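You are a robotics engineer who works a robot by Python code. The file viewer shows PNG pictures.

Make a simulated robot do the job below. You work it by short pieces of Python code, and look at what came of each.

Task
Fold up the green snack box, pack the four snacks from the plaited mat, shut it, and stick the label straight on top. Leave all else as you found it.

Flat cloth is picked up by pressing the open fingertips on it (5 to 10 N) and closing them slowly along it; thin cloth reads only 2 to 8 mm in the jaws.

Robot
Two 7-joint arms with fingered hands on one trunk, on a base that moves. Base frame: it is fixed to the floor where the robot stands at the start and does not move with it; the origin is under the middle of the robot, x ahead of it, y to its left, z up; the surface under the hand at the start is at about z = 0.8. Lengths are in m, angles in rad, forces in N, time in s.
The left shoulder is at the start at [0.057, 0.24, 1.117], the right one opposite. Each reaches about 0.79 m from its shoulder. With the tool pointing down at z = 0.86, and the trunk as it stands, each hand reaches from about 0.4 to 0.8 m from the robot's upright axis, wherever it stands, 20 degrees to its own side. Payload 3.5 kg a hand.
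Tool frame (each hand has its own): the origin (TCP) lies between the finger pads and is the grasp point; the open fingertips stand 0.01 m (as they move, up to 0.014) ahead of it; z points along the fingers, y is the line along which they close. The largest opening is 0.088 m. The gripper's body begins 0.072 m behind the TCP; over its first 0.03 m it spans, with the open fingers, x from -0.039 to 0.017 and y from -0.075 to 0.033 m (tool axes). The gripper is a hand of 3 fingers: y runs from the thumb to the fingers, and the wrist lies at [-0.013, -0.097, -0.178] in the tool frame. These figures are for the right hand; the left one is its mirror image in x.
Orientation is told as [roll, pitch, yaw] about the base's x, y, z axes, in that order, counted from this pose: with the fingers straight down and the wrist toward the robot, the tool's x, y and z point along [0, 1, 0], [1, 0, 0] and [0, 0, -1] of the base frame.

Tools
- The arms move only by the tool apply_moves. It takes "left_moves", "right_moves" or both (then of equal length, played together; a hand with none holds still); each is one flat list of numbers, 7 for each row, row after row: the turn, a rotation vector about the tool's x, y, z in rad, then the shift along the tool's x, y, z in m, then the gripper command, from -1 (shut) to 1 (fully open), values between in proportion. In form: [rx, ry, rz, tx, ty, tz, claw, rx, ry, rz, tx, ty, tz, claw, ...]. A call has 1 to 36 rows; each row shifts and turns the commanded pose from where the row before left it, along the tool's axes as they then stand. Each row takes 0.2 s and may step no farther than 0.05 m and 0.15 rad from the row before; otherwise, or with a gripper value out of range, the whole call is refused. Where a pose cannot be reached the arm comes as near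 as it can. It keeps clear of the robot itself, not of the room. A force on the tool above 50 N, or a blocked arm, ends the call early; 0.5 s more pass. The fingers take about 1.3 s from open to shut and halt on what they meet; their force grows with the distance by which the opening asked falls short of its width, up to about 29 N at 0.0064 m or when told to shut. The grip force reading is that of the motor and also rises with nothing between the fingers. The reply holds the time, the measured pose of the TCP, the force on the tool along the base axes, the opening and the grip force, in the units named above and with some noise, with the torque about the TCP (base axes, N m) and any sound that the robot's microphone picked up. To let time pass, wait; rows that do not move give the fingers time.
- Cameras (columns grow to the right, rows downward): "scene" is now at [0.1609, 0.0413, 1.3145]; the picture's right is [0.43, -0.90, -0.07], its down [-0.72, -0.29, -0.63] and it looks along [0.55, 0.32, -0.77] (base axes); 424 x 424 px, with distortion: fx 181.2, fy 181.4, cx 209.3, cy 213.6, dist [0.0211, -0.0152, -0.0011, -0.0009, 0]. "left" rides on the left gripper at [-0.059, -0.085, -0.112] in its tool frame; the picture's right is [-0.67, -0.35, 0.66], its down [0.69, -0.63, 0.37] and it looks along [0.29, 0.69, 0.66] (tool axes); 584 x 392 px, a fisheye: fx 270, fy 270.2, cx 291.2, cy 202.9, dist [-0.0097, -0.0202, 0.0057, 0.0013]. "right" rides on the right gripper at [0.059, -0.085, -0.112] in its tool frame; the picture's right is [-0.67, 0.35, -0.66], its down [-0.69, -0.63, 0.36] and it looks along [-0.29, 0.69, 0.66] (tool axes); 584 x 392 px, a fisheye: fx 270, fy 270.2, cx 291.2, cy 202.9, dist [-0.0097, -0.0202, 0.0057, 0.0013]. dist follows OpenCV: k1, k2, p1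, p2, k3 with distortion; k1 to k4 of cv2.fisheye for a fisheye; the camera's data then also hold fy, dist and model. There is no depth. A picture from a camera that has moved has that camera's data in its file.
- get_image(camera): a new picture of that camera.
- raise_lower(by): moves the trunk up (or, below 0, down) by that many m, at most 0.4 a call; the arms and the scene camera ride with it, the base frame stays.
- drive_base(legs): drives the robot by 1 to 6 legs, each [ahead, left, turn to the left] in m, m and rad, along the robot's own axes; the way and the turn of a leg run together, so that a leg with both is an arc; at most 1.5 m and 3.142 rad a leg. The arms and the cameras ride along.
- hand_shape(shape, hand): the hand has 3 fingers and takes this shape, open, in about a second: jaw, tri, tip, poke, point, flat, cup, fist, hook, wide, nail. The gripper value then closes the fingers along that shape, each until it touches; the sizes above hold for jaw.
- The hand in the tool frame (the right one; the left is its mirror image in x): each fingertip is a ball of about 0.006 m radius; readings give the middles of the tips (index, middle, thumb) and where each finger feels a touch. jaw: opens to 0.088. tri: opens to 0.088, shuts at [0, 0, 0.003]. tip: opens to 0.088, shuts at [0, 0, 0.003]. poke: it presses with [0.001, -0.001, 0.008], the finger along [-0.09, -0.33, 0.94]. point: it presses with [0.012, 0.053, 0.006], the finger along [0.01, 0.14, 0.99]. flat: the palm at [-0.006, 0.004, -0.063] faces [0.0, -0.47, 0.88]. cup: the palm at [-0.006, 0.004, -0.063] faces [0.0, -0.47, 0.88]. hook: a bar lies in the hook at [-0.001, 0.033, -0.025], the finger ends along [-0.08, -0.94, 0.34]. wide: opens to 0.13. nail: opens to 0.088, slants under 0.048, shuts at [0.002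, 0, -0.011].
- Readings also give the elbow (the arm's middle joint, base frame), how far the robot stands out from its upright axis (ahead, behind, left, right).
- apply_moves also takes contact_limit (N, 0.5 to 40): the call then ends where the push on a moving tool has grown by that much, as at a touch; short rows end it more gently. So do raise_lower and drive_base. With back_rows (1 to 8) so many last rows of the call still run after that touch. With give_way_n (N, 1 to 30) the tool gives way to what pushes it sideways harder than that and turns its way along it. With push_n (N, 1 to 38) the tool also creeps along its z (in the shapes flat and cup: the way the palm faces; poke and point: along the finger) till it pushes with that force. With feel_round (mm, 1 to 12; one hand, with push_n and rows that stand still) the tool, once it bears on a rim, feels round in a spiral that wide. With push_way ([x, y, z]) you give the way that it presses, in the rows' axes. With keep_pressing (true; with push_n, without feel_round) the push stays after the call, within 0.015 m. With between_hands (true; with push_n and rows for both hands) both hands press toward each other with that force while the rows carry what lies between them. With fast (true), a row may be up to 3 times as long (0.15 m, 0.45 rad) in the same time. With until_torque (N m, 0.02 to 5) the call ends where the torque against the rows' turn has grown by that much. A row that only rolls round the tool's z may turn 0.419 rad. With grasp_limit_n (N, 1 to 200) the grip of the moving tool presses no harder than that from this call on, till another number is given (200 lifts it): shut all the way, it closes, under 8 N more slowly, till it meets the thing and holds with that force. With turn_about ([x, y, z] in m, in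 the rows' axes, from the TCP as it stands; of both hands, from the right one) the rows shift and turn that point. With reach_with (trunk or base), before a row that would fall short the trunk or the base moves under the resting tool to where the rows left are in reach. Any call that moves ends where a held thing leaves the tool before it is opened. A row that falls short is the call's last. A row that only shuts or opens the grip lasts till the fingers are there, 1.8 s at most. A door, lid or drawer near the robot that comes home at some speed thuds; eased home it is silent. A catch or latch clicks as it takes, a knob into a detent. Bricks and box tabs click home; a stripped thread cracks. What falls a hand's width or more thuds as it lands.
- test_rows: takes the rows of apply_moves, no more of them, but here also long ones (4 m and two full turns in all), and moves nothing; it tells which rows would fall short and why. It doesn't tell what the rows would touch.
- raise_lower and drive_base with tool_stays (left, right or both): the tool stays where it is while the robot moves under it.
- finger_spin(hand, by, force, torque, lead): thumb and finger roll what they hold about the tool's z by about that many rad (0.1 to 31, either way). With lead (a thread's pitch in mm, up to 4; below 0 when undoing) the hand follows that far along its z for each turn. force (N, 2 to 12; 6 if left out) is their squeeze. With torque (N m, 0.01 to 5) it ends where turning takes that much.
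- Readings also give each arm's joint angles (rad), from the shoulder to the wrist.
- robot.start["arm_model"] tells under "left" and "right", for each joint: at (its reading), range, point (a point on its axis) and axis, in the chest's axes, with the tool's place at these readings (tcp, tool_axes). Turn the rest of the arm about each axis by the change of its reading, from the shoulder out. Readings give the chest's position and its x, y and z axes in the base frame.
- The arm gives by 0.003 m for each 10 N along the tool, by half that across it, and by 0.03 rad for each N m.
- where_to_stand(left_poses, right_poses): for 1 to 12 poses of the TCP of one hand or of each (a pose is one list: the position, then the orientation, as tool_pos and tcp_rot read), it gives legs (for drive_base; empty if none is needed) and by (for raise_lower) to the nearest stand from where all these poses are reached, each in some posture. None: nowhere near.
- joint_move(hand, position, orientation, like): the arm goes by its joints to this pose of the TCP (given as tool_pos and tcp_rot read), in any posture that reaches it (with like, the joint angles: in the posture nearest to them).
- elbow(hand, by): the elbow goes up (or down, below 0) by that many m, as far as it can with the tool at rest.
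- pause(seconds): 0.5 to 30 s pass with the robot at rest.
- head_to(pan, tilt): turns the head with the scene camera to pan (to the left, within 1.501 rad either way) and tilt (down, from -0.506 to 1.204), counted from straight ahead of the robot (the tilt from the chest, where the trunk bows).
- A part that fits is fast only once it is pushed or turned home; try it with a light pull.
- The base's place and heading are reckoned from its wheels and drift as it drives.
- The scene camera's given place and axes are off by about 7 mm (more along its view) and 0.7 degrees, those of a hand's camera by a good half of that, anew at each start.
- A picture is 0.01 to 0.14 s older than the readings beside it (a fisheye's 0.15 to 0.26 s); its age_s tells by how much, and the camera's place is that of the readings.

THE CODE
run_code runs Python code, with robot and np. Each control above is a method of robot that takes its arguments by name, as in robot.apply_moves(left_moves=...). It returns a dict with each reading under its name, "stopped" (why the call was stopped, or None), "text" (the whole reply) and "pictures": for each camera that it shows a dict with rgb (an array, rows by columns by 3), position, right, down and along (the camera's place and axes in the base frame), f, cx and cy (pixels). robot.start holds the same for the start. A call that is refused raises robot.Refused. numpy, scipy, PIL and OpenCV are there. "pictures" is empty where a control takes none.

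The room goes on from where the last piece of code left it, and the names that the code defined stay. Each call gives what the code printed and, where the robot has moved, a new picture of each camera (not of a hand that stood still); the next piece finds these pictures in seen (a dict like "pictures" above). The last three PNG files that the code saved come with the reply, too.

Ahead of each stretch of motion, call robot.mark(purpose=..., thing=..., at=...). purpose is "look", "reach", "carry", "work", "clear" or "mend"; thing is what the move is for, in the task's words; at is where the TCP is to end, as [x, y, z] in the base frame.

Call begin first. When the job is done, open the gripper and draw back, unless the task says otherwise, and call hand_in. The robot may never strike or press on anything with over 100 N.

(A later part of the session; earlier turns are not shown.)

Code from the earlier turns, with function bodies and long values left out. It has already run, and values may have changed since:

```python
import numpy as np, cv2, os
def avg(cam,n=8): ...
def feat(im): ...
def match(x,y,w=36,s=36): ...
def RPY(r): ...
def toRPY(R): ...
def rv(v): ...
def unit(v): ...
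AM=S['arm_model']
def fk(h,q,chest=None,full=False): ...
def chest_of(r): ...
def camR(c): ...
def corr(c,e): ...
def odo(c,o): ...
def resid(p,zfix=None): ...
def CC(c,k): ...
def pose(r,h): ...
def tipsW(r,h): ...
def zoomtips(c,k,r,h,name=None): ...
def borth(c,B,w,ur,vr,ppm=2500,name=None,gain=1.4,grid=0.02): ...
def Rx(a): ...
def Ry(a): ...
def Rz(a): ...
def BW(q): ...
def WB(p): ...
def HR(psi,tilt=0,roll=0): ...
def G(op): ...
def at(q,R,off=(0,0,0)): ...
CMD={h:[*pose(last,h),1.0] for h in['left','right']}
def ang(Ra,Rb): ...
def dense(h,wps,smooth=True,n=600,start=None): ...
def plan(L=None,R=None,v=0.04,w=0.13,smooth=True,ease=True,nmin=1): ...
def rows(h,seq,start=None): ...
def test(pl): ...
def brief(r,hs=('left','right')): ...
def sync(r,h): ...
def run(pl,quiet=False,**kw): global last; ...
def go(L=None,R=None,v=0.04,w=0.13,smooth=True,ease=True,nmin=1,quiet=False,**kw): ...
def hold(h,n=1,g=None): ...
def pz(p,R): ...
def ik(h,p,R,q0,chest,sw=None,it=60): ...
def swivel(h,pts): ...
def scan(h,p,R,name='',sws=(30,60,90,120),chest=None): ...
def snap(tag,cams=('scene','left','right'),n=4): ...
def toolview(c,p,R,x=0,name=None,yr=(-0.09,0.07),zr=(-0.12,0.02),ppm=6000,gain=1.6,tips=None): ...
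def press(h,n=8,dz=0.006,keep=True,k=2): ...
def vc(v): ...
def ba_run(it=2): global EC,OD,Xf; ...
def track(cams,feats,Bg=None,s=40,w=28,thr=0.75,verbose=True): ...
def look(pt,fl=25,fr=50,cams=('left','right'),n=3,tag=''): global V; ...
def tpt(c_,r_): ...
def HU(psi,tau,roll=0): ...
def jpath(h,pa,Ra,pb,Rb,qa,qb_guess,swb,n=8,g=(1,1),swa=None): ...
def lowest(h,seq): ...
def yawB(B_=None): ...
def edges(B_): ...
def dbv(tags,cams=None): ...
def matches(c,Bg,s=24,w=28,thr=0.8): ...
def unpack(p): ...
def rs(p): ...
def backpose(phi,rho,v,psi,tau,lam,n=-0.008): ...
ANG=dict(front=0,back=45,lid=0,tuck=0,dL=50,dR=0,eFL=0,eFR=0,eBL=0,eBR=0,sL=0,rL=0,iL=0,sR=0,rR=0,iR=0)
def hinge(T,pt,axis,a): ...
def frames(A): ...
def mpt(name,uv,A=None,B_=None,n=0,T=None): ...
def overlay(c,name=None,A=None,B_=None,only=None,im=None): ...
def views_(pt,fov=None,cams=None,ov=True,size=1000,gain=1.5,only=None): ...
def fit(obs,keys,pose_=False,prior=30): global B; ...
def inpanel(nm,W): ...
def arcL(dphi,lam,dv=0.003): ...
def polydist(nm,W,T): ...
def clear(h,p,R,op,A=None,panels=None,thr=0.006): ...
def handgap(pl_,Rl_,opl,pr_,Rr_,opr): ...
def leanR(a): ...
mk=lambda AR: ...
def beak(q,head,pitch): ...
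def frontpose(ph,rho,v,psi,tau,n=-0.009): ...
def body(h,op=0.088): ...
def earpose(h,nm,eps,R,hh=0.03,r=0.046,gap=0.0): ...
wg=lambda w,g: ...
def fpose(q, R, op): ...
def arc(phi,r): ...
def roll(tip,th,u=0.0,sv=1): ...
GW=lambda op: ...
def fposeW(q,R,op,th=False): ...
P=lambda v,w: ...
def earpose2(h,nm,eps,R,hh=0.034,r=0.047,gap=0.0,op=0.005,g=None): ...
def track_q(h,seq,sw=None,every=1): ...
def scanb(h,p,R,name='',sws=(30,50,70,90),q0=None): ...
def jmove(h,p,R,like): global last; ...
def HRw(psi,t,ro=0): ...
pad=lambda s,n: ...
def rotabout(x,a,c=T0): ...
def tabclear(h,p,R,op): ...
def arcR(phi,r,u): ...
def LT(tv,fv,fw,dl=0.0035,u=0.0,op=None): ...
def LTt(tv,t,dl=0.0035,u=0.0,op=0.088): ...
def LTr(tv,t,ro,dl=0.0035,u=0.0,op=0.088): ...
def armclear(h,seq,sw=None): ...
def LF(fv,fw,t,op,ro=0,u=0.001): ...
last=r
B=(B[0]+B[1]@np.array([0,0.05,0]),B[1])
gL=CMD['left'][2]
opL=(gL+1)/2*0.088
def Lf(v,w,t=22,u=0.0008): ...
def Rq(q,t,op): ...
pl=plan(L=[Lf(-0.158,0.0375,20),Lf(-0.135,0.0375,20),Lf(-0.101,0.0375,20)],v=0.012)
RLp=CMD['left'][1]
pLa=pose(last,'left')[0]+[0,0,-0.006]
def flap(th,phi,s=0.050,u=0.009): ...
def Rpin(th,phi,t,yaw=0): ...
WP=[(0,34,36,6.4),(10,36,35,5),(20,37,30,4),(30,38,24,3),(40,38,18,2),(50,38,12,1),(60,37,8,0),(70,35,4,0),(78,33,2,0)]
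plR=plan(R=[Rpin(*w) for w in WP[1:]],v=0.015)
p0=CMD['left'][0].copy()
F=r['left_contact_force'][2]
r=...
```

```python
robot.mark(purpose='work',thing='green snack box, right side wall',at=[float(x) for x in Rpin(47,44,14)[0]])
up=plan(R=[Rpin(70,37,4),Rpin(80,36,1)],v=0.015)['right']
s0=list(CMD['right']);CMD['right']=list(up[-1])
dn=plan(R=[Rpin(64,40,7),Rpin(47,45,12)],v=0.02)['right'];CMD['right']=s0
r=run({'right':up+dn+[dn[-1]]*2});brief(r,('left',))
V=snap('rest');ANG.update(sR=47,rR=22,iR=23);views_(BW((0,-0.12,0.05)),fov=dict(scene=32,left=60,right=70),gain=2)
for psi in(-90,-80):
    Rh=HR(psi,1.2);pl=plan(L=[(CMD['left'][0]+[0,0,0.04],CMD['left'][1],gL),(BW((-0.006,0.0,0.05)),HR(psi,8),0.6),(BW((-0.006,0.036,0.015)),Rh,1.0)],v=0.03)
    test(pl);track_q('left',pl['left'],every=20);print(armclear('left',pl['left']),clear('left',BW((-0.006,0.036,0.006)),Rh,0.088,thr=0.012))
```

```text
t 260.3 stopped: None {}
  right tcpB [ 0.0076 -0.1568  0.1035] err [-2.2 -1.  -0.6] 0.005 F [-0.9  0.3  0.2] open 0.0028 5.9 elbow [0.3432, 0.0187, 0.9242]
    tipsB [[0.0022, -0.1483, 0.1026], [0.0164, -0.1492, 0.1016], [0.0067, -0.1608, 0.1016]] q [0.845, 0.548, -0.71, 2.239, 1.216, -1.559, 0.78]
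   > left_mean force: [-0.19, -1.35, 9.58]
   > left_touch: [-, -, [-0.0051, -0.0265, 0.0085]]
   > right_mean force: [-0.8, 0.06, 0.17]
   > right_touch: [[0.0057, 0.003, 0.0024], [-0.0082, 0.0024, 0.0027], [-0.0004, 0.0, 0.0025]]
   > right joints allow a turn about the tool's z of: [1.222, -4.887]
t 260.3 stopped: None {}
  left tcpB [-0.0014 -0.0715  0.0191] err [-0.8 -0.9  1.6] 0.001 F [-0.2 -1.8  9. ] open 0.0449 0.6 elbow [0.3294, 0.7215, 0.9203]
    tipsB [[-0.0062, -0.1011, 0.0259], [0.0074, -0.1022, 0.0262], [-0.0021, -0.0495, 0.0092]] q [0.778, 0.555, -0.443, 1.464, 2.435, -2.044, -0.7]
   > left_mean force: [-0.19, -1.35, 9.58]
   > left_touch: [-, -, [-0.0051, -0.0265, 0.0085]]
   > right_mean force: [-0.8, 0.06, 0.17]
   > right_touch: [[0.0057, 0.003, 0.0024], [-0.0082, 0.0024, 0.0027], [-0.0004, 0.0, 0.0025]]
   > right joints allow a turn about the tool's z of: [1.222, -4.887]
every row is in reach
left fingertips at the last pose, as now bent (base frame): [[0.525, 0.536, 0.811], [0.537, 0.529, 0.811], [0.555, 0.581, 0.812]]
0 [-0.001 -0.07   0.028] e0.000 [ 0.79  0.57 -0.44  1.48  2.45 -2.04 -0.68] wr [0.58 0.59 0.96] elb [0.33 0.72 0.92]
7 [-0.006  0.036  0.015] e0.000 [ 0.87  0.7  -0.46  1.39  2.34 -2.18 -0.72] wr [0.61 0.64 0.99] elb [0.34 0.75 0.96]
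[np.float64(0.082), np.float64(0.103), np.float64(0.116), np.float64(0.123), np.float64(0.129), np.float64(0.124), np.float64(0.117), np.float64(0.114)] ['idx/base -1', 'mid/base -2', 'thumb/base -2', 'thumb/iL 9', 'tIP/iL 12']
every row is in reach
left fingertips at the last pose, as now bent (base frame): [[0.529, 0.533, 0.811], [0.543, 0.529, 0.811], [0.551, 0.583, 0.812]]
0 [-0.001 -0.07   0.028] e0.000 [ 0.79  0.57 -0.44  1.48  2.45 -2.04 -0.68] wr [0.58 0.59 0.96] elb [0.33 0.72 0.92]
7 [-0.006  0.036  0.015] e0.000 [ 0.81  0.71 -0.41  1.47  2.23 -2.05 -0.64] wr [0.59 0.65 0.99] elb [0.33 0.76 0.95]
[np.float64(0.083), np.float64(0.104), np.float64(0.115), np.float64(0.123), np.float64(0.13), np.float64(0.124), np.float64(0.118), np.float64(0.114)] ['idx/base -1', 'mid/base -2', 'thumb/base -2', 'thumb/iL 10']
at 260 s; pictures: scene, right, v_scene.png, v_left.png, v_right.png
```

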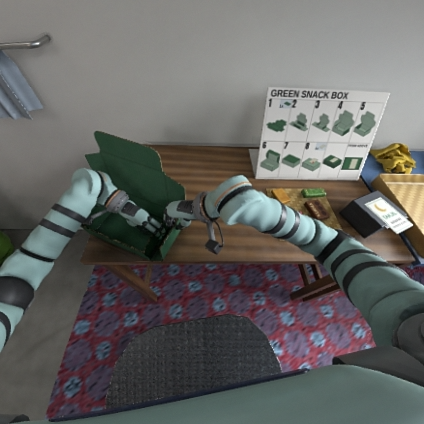

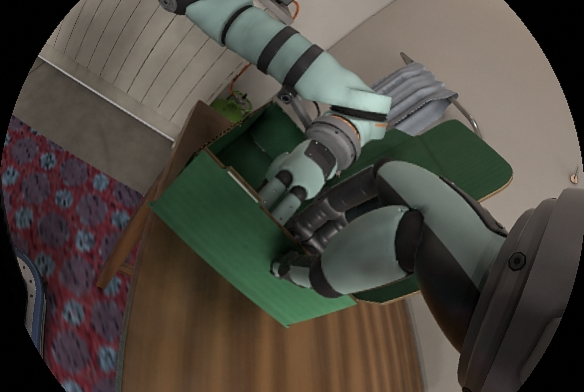

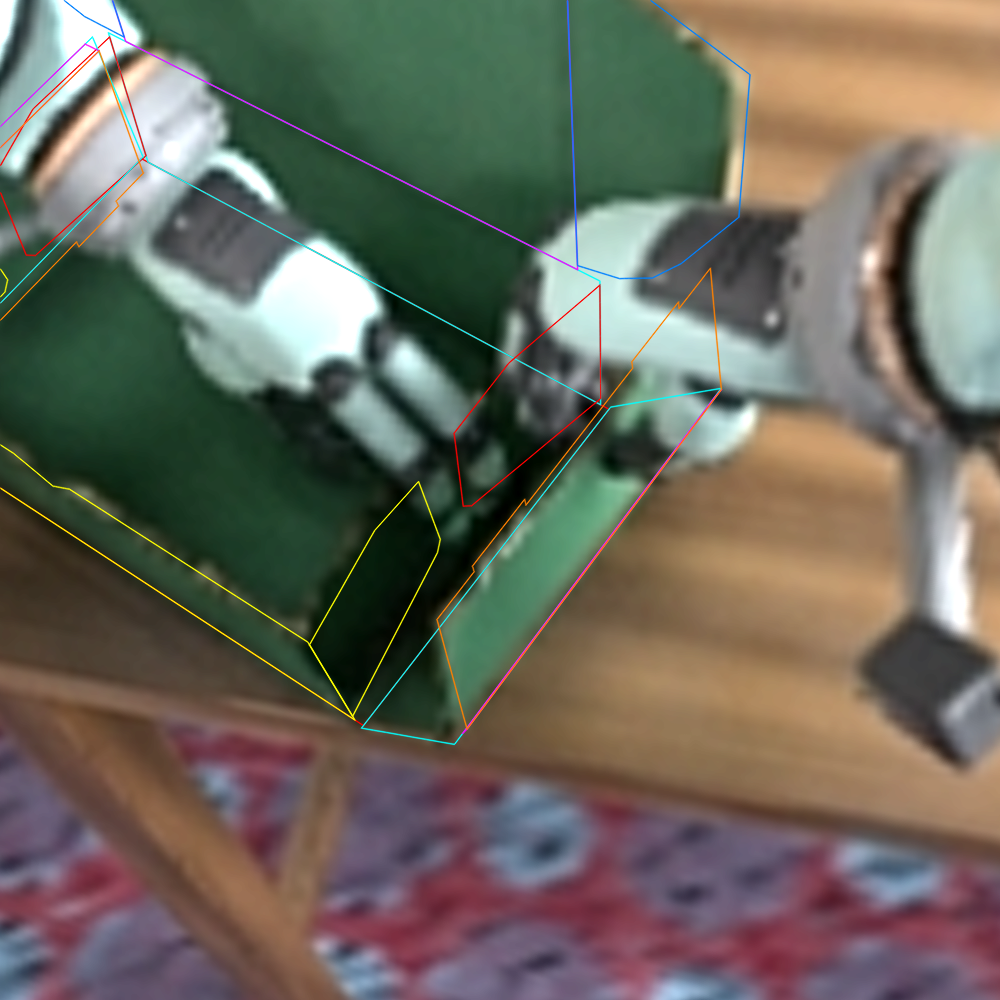

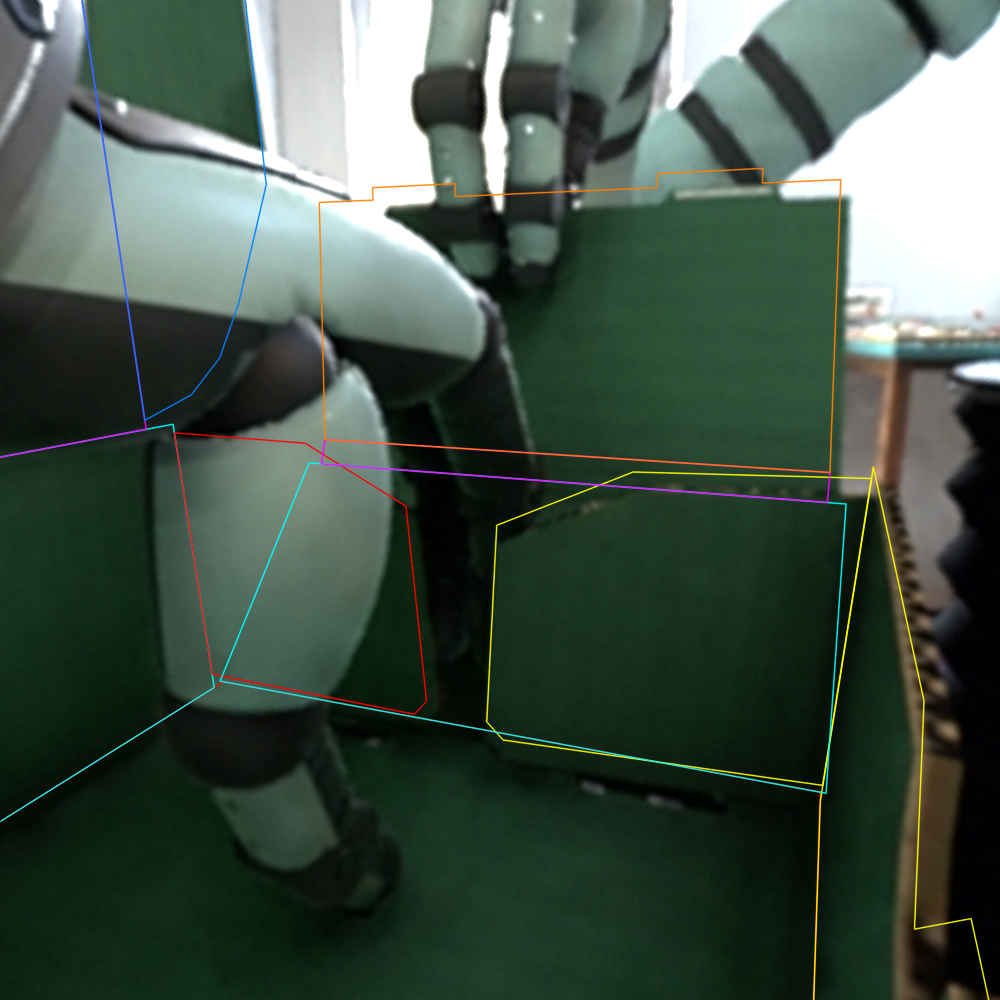

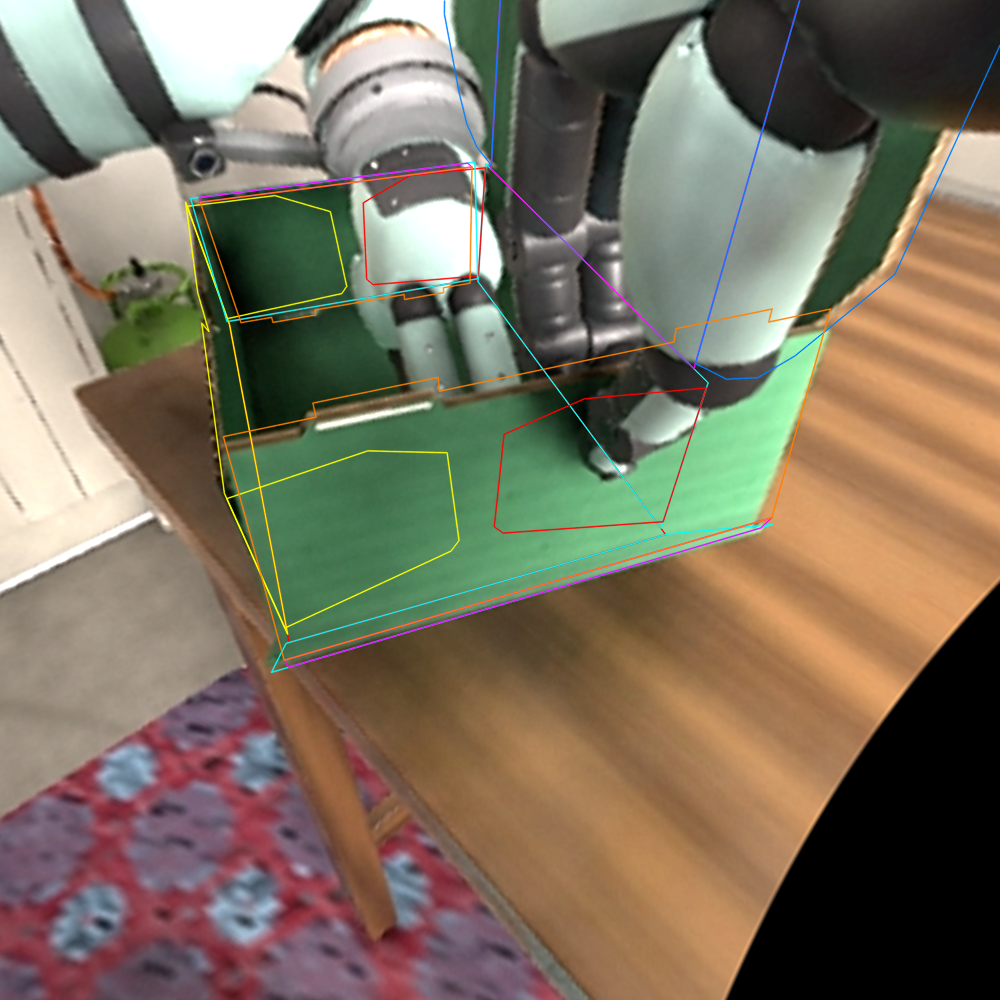

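```python
Rh=HR(-90,1.2)
robot.mark(purpose='reach',thing='green snack box (hold the floor down)',at=[float(x) for x in BW((-0.006,0.036,0.005))])
pl=plan(L=[Lf(-0.103,0.040,20),Lf(-0.109,0.066,19),Lf(-0.085,0.074,15),(BW((-0.004,0.005,0.052)),HR(-90,6),0.8),(BW((-0.006,0.034,0.028)),Rh,1.0),(BW((-0.006,0.036,0.013)),Rh,1.0)],v=0.022)
pr,Rr_=pose(last,'right')
print([handgap(a[0],a[1],(a[2]+1)*0.044,pr,Rr_,0.004) for a in pl['left'][:6]])
r=run(pl);brief(r,('right',))
V=snap('holdL');ANG.update(eFR=85,eBR=85);views_(BW((0,-0.06,0.03)),fov=dict(scene=40,left=80,right=70),gain=2)
```

```text
['mPIP-mid 39', 'mPIP-mDIP 23', 'mPIP-mDIP 15', 'mPIP-mDIP 31', 'mPIP-mDIP 46', 'mPIP-mDIP 62']
t 263.0 stopped: None {}
  left tcpB [-0.0061  0.0362  0.0109] err [ 0.   0.2 -2.1] 0.01 F [0.2 0.3 2.3] open 0.0819 0.1 elbow [0.3392, 0.7503, 0.9564]
    tipsB [[-0.0103, -0.0115, 0.0088], [0.0034, -0.0151, 0.0092], [-0.0066, 0.0857, 0.008]] q [0.86, 0.698, -0.459, 1.391, 2.339, -2.169, -0.735]
   > left_touch: [-, [0.0081, 0.0528, 0.0093], -]
   > right_touch: [[0.006, 0.0032, 0.0012], [-0.0078, 0.0019, 0.0021], [-0.0002, 0.0003, 0.0015]]
   > left joints allow a turn about the tool's z of: [3.142, -3.316]
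t 263.0 stopped: None {}
  right tcpB [ 0.0087 -0.1565  0.1035] err [-1.1 -1.3 -0.6] 0.006 F [ 0.1  0.8 -1. ] open 0.0028 5.4 elbow [0.3432, 0.0187, 0.9242]
    tipsB [[0.0033, -0.1481, 0.1026], [0.0176, -0.1489, 0.1016], [0.0078, -0.1605, 0.1016]] q [0.845, 0.548, -0.712, 2.241, 1.216, -1.56, 0.782]
   > left_touch: [-, [0.0081, 0.0528, 0.0093], -]
   > right_touch: [[0.006, 0.0032, 0.0012], [-0.0078, 0.0019, 0.0021], [-0.0002, 0.0003, 0.0015]]
   > left joints allow a turn about the tool's z of: [3.142, -3.316]
at 263 s; pictures: scene, left, v_scene.png, v_left.png, v_right.png
```

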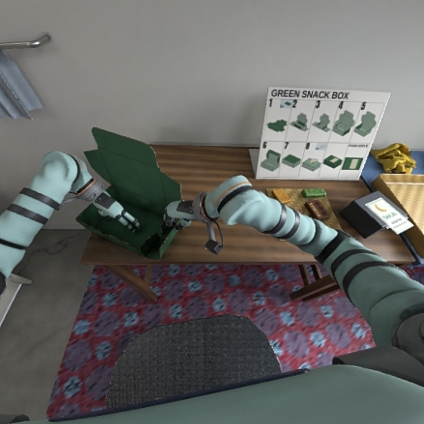

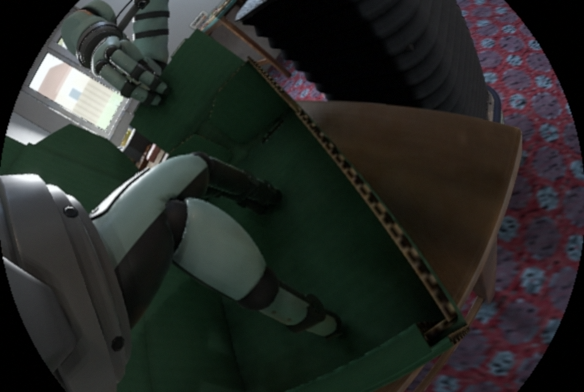

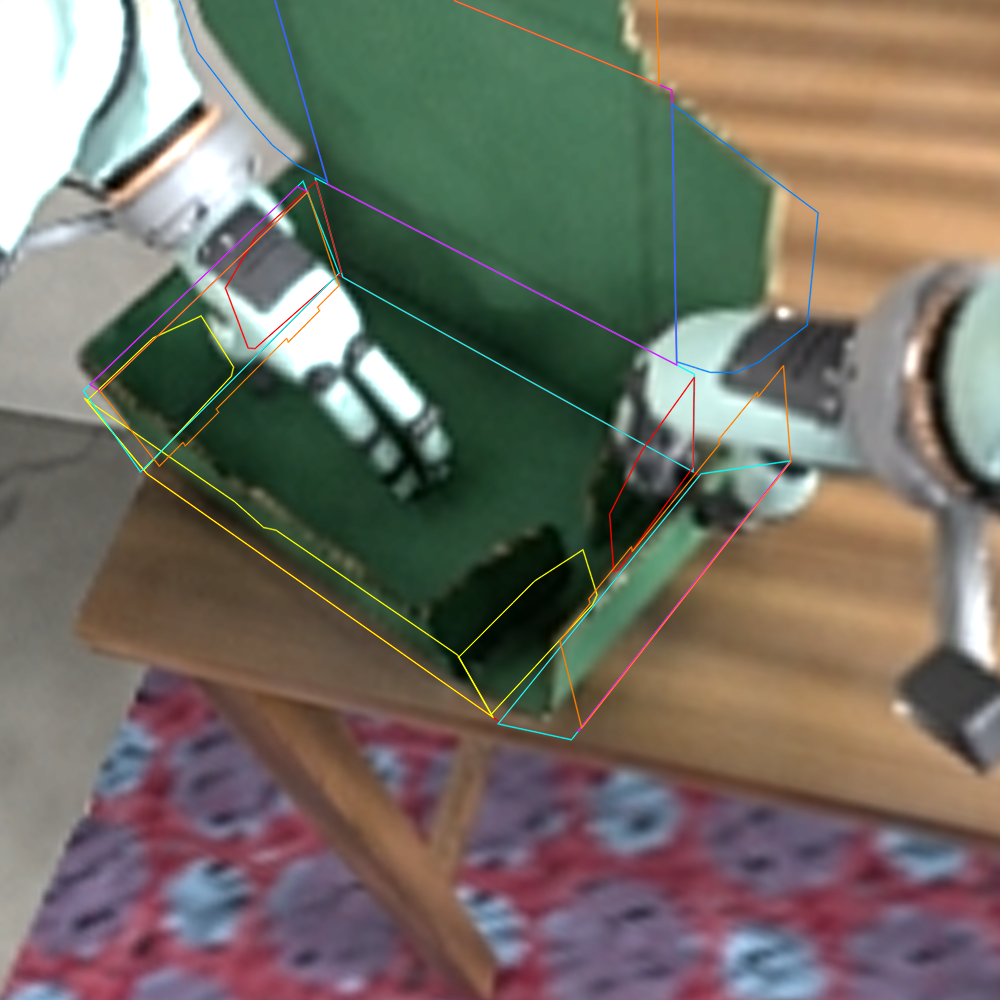

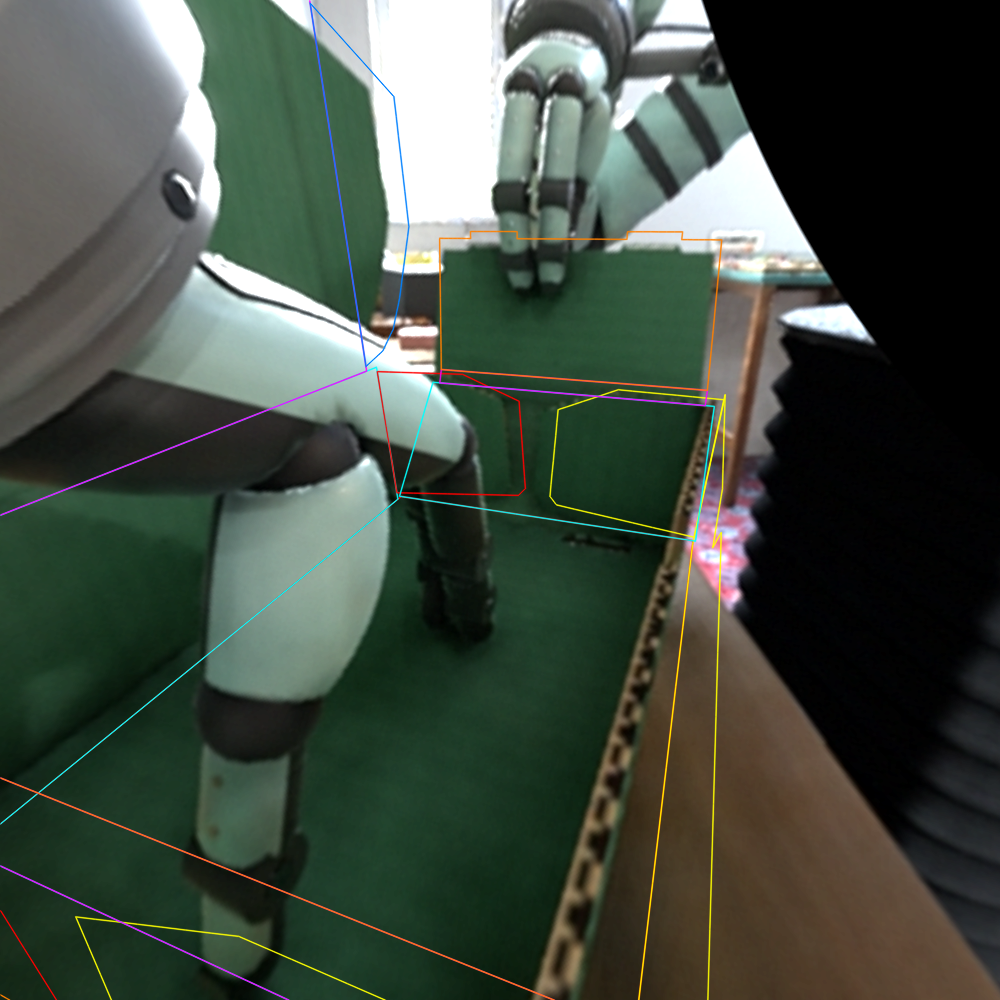

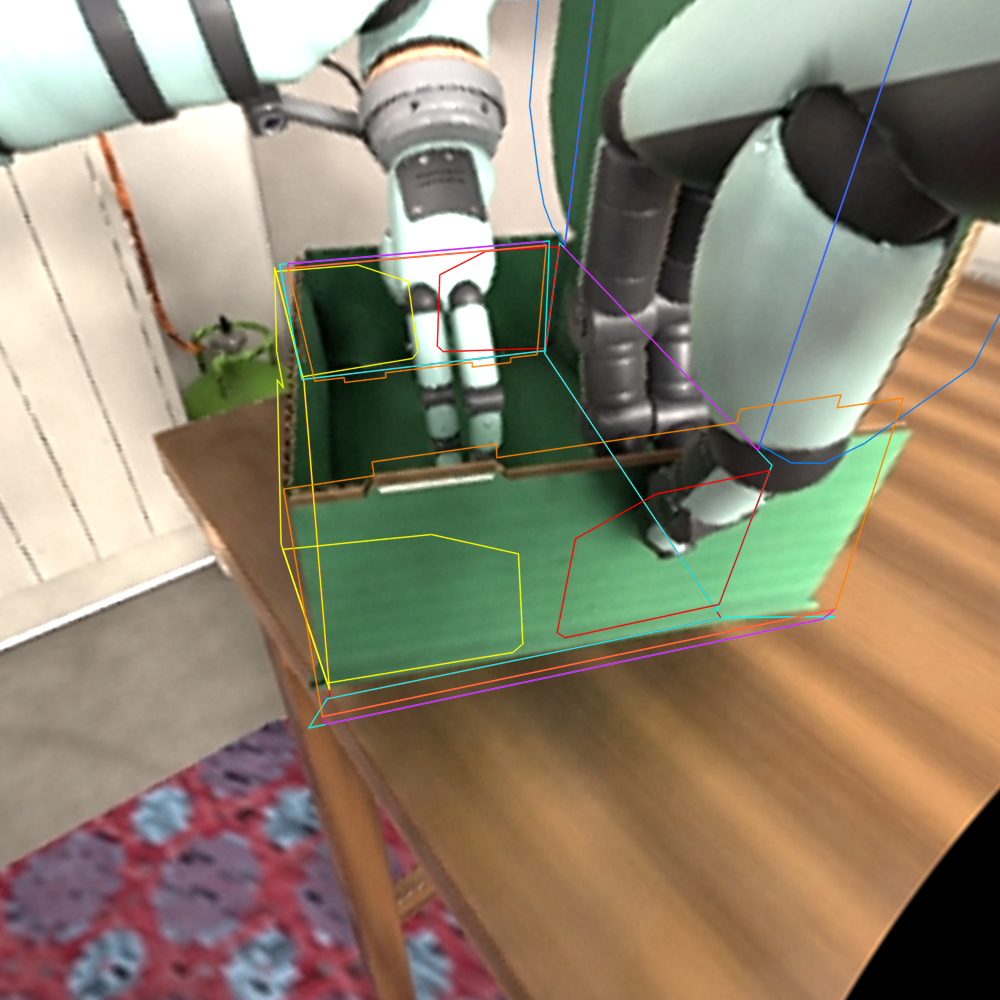

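```python
obs=[('left','base',(-0.022,-0.103),(563,540)),('left','base',(-0.051,-0.103),(628,547)),('left','iR',(-0.064,-0.2455),(714,254)),('left','iR',(0.064,-0.2455),(443,250)),('left','front',(-0.135,-0.1065),(709,407)),
('right','iR',(-0.064,-0.2455),(292,500)),('right','iR',(-0.048,-0.2485),(377,482)),('right','iR',(-0.025,-0.2485),(496,472)),('right','iR',(0.064,-0.2455),(910,430)),('right','sR',(-0.071,-0.175),(311,684)),('right','sR',(0.071,-0.175),(816,606)),('right','rL',(-0.067,0.178),(305,250)),
('scene','sR',(-0.071,-0.175),(545,718)),('scene','sL',(-0.071,0.175),(78,352)),('scene','dR',(0.2705-0.008,-0.098),(634,78))]
fit(obs[:-1],['sR','iR','front'],pose_=True);edges(B);brief(last)
print(inpanel('iR',pose(last,'right')[0]))
views_(BW((0,-0.04,0.03)),fov=dict(scene=40,left=100,right=70),gain=2)
```

```text
{'sR': np.float64(41.9), 'iR': np.float64(17.1), 'front': np.float64(88.4)} [0.5465 0.5362 0.802 ] -32.02 res mm [2.5 5.  1.7 0.8 0.7 1.2 0.5 1.2 0.6 1.6 0.7 3.2 0.7 0.8]
left edge v at u=-.07,.07,.175,.22: [np.float64(0.096), np.float64(0.161), np.float64(0.21), np.float64(0.231)]  front edge u at v=.11,.06,0,-.11: [np.float64(-0.182), np.float64(-0.159), np.float64(-0.131), np.float64(-0.081)]
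t 263.0 stopped: None {}
  left tcpB [-0.0146  0.0204  0.0109] err [ 0.   0.2 -2.1] 0.01 F [0.1 0.3 2.3] open 0.0819 0.1 elbow [0.3392, 0.7503, 0.9564]
    tipsB [[-0.0169, -0.0274, 0.0088], [-0.0031, -0.0304, 0.0092], [-0.0172, 0.0699, 0.008]] q [0.86, 0.698, -0.459, 1.391, 2.339, -2.169, -0.735]
  right tcpB [ 0.008  -0.1715  0.1035] err [-1.1 -1.3 -0.6] 0.006 F [ 0.1  0.8 -1. ] open 0.0028 5.4 elbow [0.3432, 0.0187, 0.9242]
    tipsB [[0.0023, -0.1633, 0.1026], [0.0165, -0.1635, 0.1016], [0.0073, -0.1755, 0.1016]] q [0.845, 0.548, -0.712, 2.241, 1.216, -1.56, 0.782]
   > left_touch: [-, [0.0081, 0.0528, 0.0093], -]
   > right_touch: [[0.006, 0.0032, 0.0012], [-0.0078, 0.0019, 0.0021], [-0.0002, 0.0003, 0.0015]]
   > left joints allow a turn about the tool's z of: [3.142, -3.316]
[ 0.008  -0.2367 -0.0015]
at 263 s; pictures: v_scene.png, v_left.png, v_right.png
```

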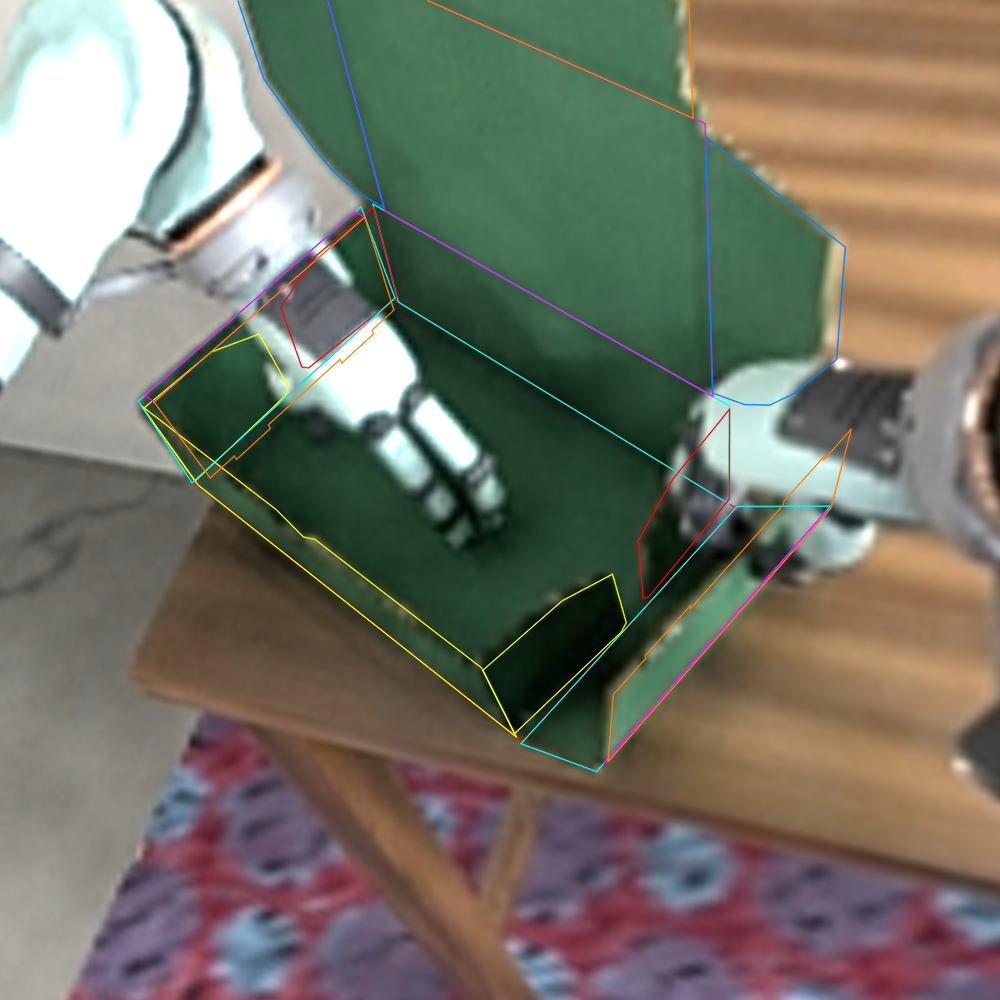

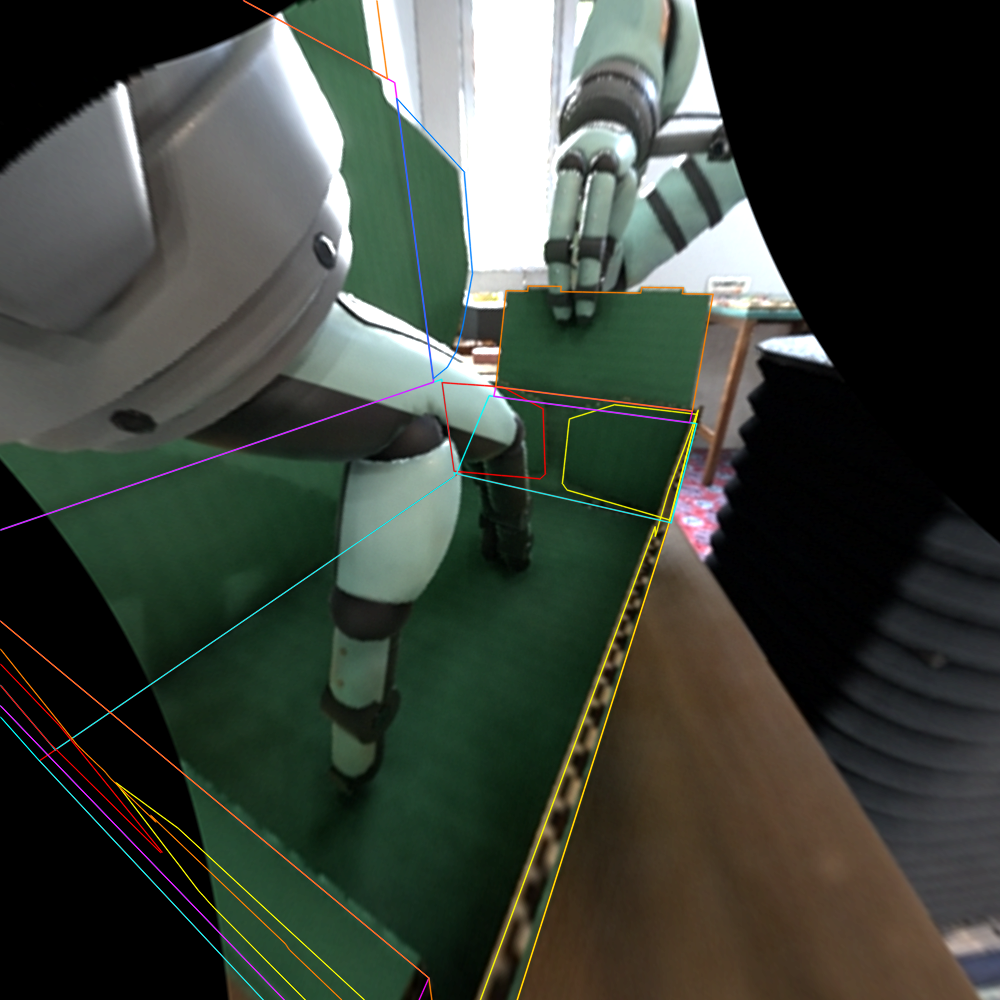

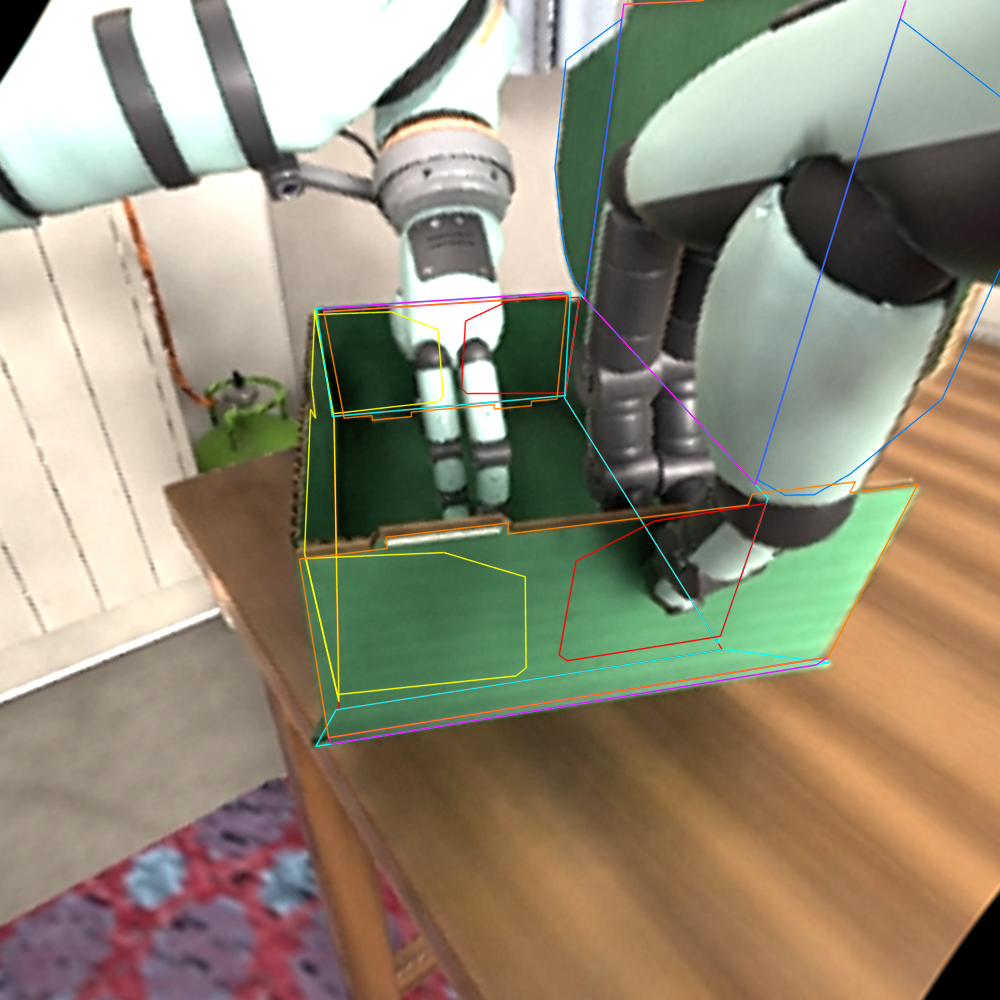

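```python
Rh=HR(-90,1.2)
robot.mark(purpose='reach',thing='green snack box (hold the floor down)',at=[float(x) for x in BW((-0.005,0.036,0.006))])
pl=plan(L=[(CMD['left'][0]+[0,0,0.008],CMD['left'][1],1.0),(BW((-0.005,0.036,0.020)),Rh,1.0),(BW((-0.005,0.036,0.011)),Rh,1.0)],v=0.012)['left']
pl+=[(BW((-0.005,0.036,w)),Rh,1.0) for w in(0.007,0.004,0.003)]
r=run({'left':pl})
def rollR(tip,th,u=0.0):
    d=np.array(th)-tip;op=np.linalg.norm(d)-0.012;t=np.degrees(np.arctan2(-d[1],d[0]))
    return fposeW((u+0.002,-tip[0],tip[1]),HR(90,t),op)
def FW(v,w,t,op,u=0.002): return fposeW((u,-v,w),HR(90,t),op)
ANG.update(sR=42,rR=22,iR=22)
print(np.round(WB(mpt('iR',[(0,-0.182),(0,-0.2455)])),4))
pre=[FW(0.152,0.106,12,0.018,0.008),FW(0.150,0.130,16,0.035,0.006),FW(0.172,0.132,30,0.055),FW(0.180,0.112,42,0.072),FW(0.174,0.094,46,0.078)]
plR=plan(R=pre,v=0.02)
for p,R,g in plR['right']: print(np.round(WB(p),3),clear('right',p,R,(g+1)*0.065,thr=0.004),tabclear('right',p,R,(g+1)*0.065))
test(plR)
```

```text
t 265.0 stopped: None {}
  left tcpB [-0.0044  0.0356  0.0071] err [ 0.3 -0.7  4.1] 0.01 F [-3.4  1.8 19.8] open 0.0806 0.0 elbow [0.3525, 0.7395, 0.9648]
    tipsB [[-0.0086, -0.0121, 0.005], [0.0039, -0.0152, 0.0058], [-0.0041, 0.0861, 0.005]] q [0.92, 0.674, -0.476, 1.255, 2.356, -2.218, -0.815]
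   > left_touch: [-, [0.0078, 0.0523, 0.0092], [-0.0014, -0.053, 0.0047]]
   > right_touch: [[0.0055, 0.0031, 0.0031], [-0.009, 0.0014, 0.004], [-0.0011, 0.0, 0.0019]]
   > left joints allow a turn about the tool's z of: [2.967, -3.491]
[[ 0.     -0.1614  0.0498]
 [ 0.     -0.1658  0.1131]]
[ 0.008 -0.167  0.106] [] thumb 98
[ 0.007 -0.171  0.123] [] thumb 113
[ 0.004 -0.183  0.125] [] thumb 110
[ 0.002 -0.198  0.12 ] [] thumb 100
[ 0.002 -0.207  0.11 ] [] thumb 85
[ 0.002 -0.212  0.094] [] thumb 63
[ 0.002 -0.211  0.076] [] thumb 42
[ 0.002 -0.208  0.067] ['idx/iR 3', 'mid/iR 2'] thumb 31
[ 0.002 -0.207  0.063] ['idx/iR 2', 'mid/iR 1'] thumb 26
every row is in reach
right fingertips at the last pose, as now bent (base frame): [[0.438, 0.368, 0.869], [0.45, 0.36, 0.868], [0.437, 0.357, 0.86]]
at 265 s; pictures: scene, left
```

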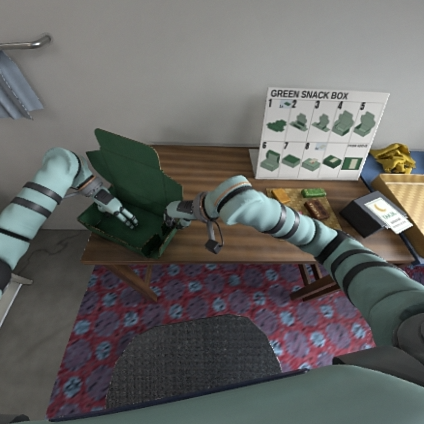

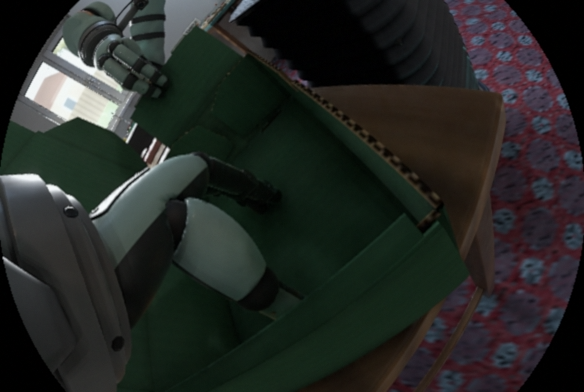

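```python
pre=[FW(0.155,0.106,12,0.020,0.008),FW(0.153,0.130,16,0.036,0.006),FW(0.174,0.133,30,0.056),FW(0.184,0.113,42,0.070),FW(0.176,0.096,46,0.072)]
rl=[FW(0.150,0.099,47,0.070),rollR((0.117,0.103),(0.165,0.048)),rollR((0.098,0.096),(0.139,0.047)),rollR((0.085,0.094),(0.129,0.045)),rollR((0.071,0.086),(0.123,0.045)),rollR((0.073,0.073),(0.1195,0.040))]
robot.mark(purpose='reach',thing='green snack box, right inner wall',at=[float(x) for x in pre[-1][0]])
r=run({'right':hold('right',1,GW(0.016))},grasp_limit_n=200,quiet=True)
r=go(R=pre,v=0.022)
V=snap('preroll');views_(BW((0,-0.12,0.05)),fov=dict(scene=36,left=60,right=80),gain=2)
```

```text
t 269.7 stopped: None {}
  right tcpB [ 0.0025 -0.2076  0.0662] err [-0.  -1.  -1.1] 0.004 F [-0.5 -0.5  0.6] open 0.0743 0.0 elbow [0.1774, -0.0404, 0.8674]
    tipsB [[-0.0028, -0.1738, 0.0967], [0.0112, -0.1741, 0.0966], [0.002, -0.2357, 0.0333]] q [0.243, 0.649, -0.648, 2.285, 0.749, -0.48, 0.065]
   > left_touch: [-, [0.0077, 0.0518, 0.009], [-0.001, -0.0512, 0.0056]]
   > right joints allow a turn about the tool's z of: [0.698, -3.142]
at 270 s; pictures: scene, right, left, v_scene.png, v_left.png, v_right.png
```

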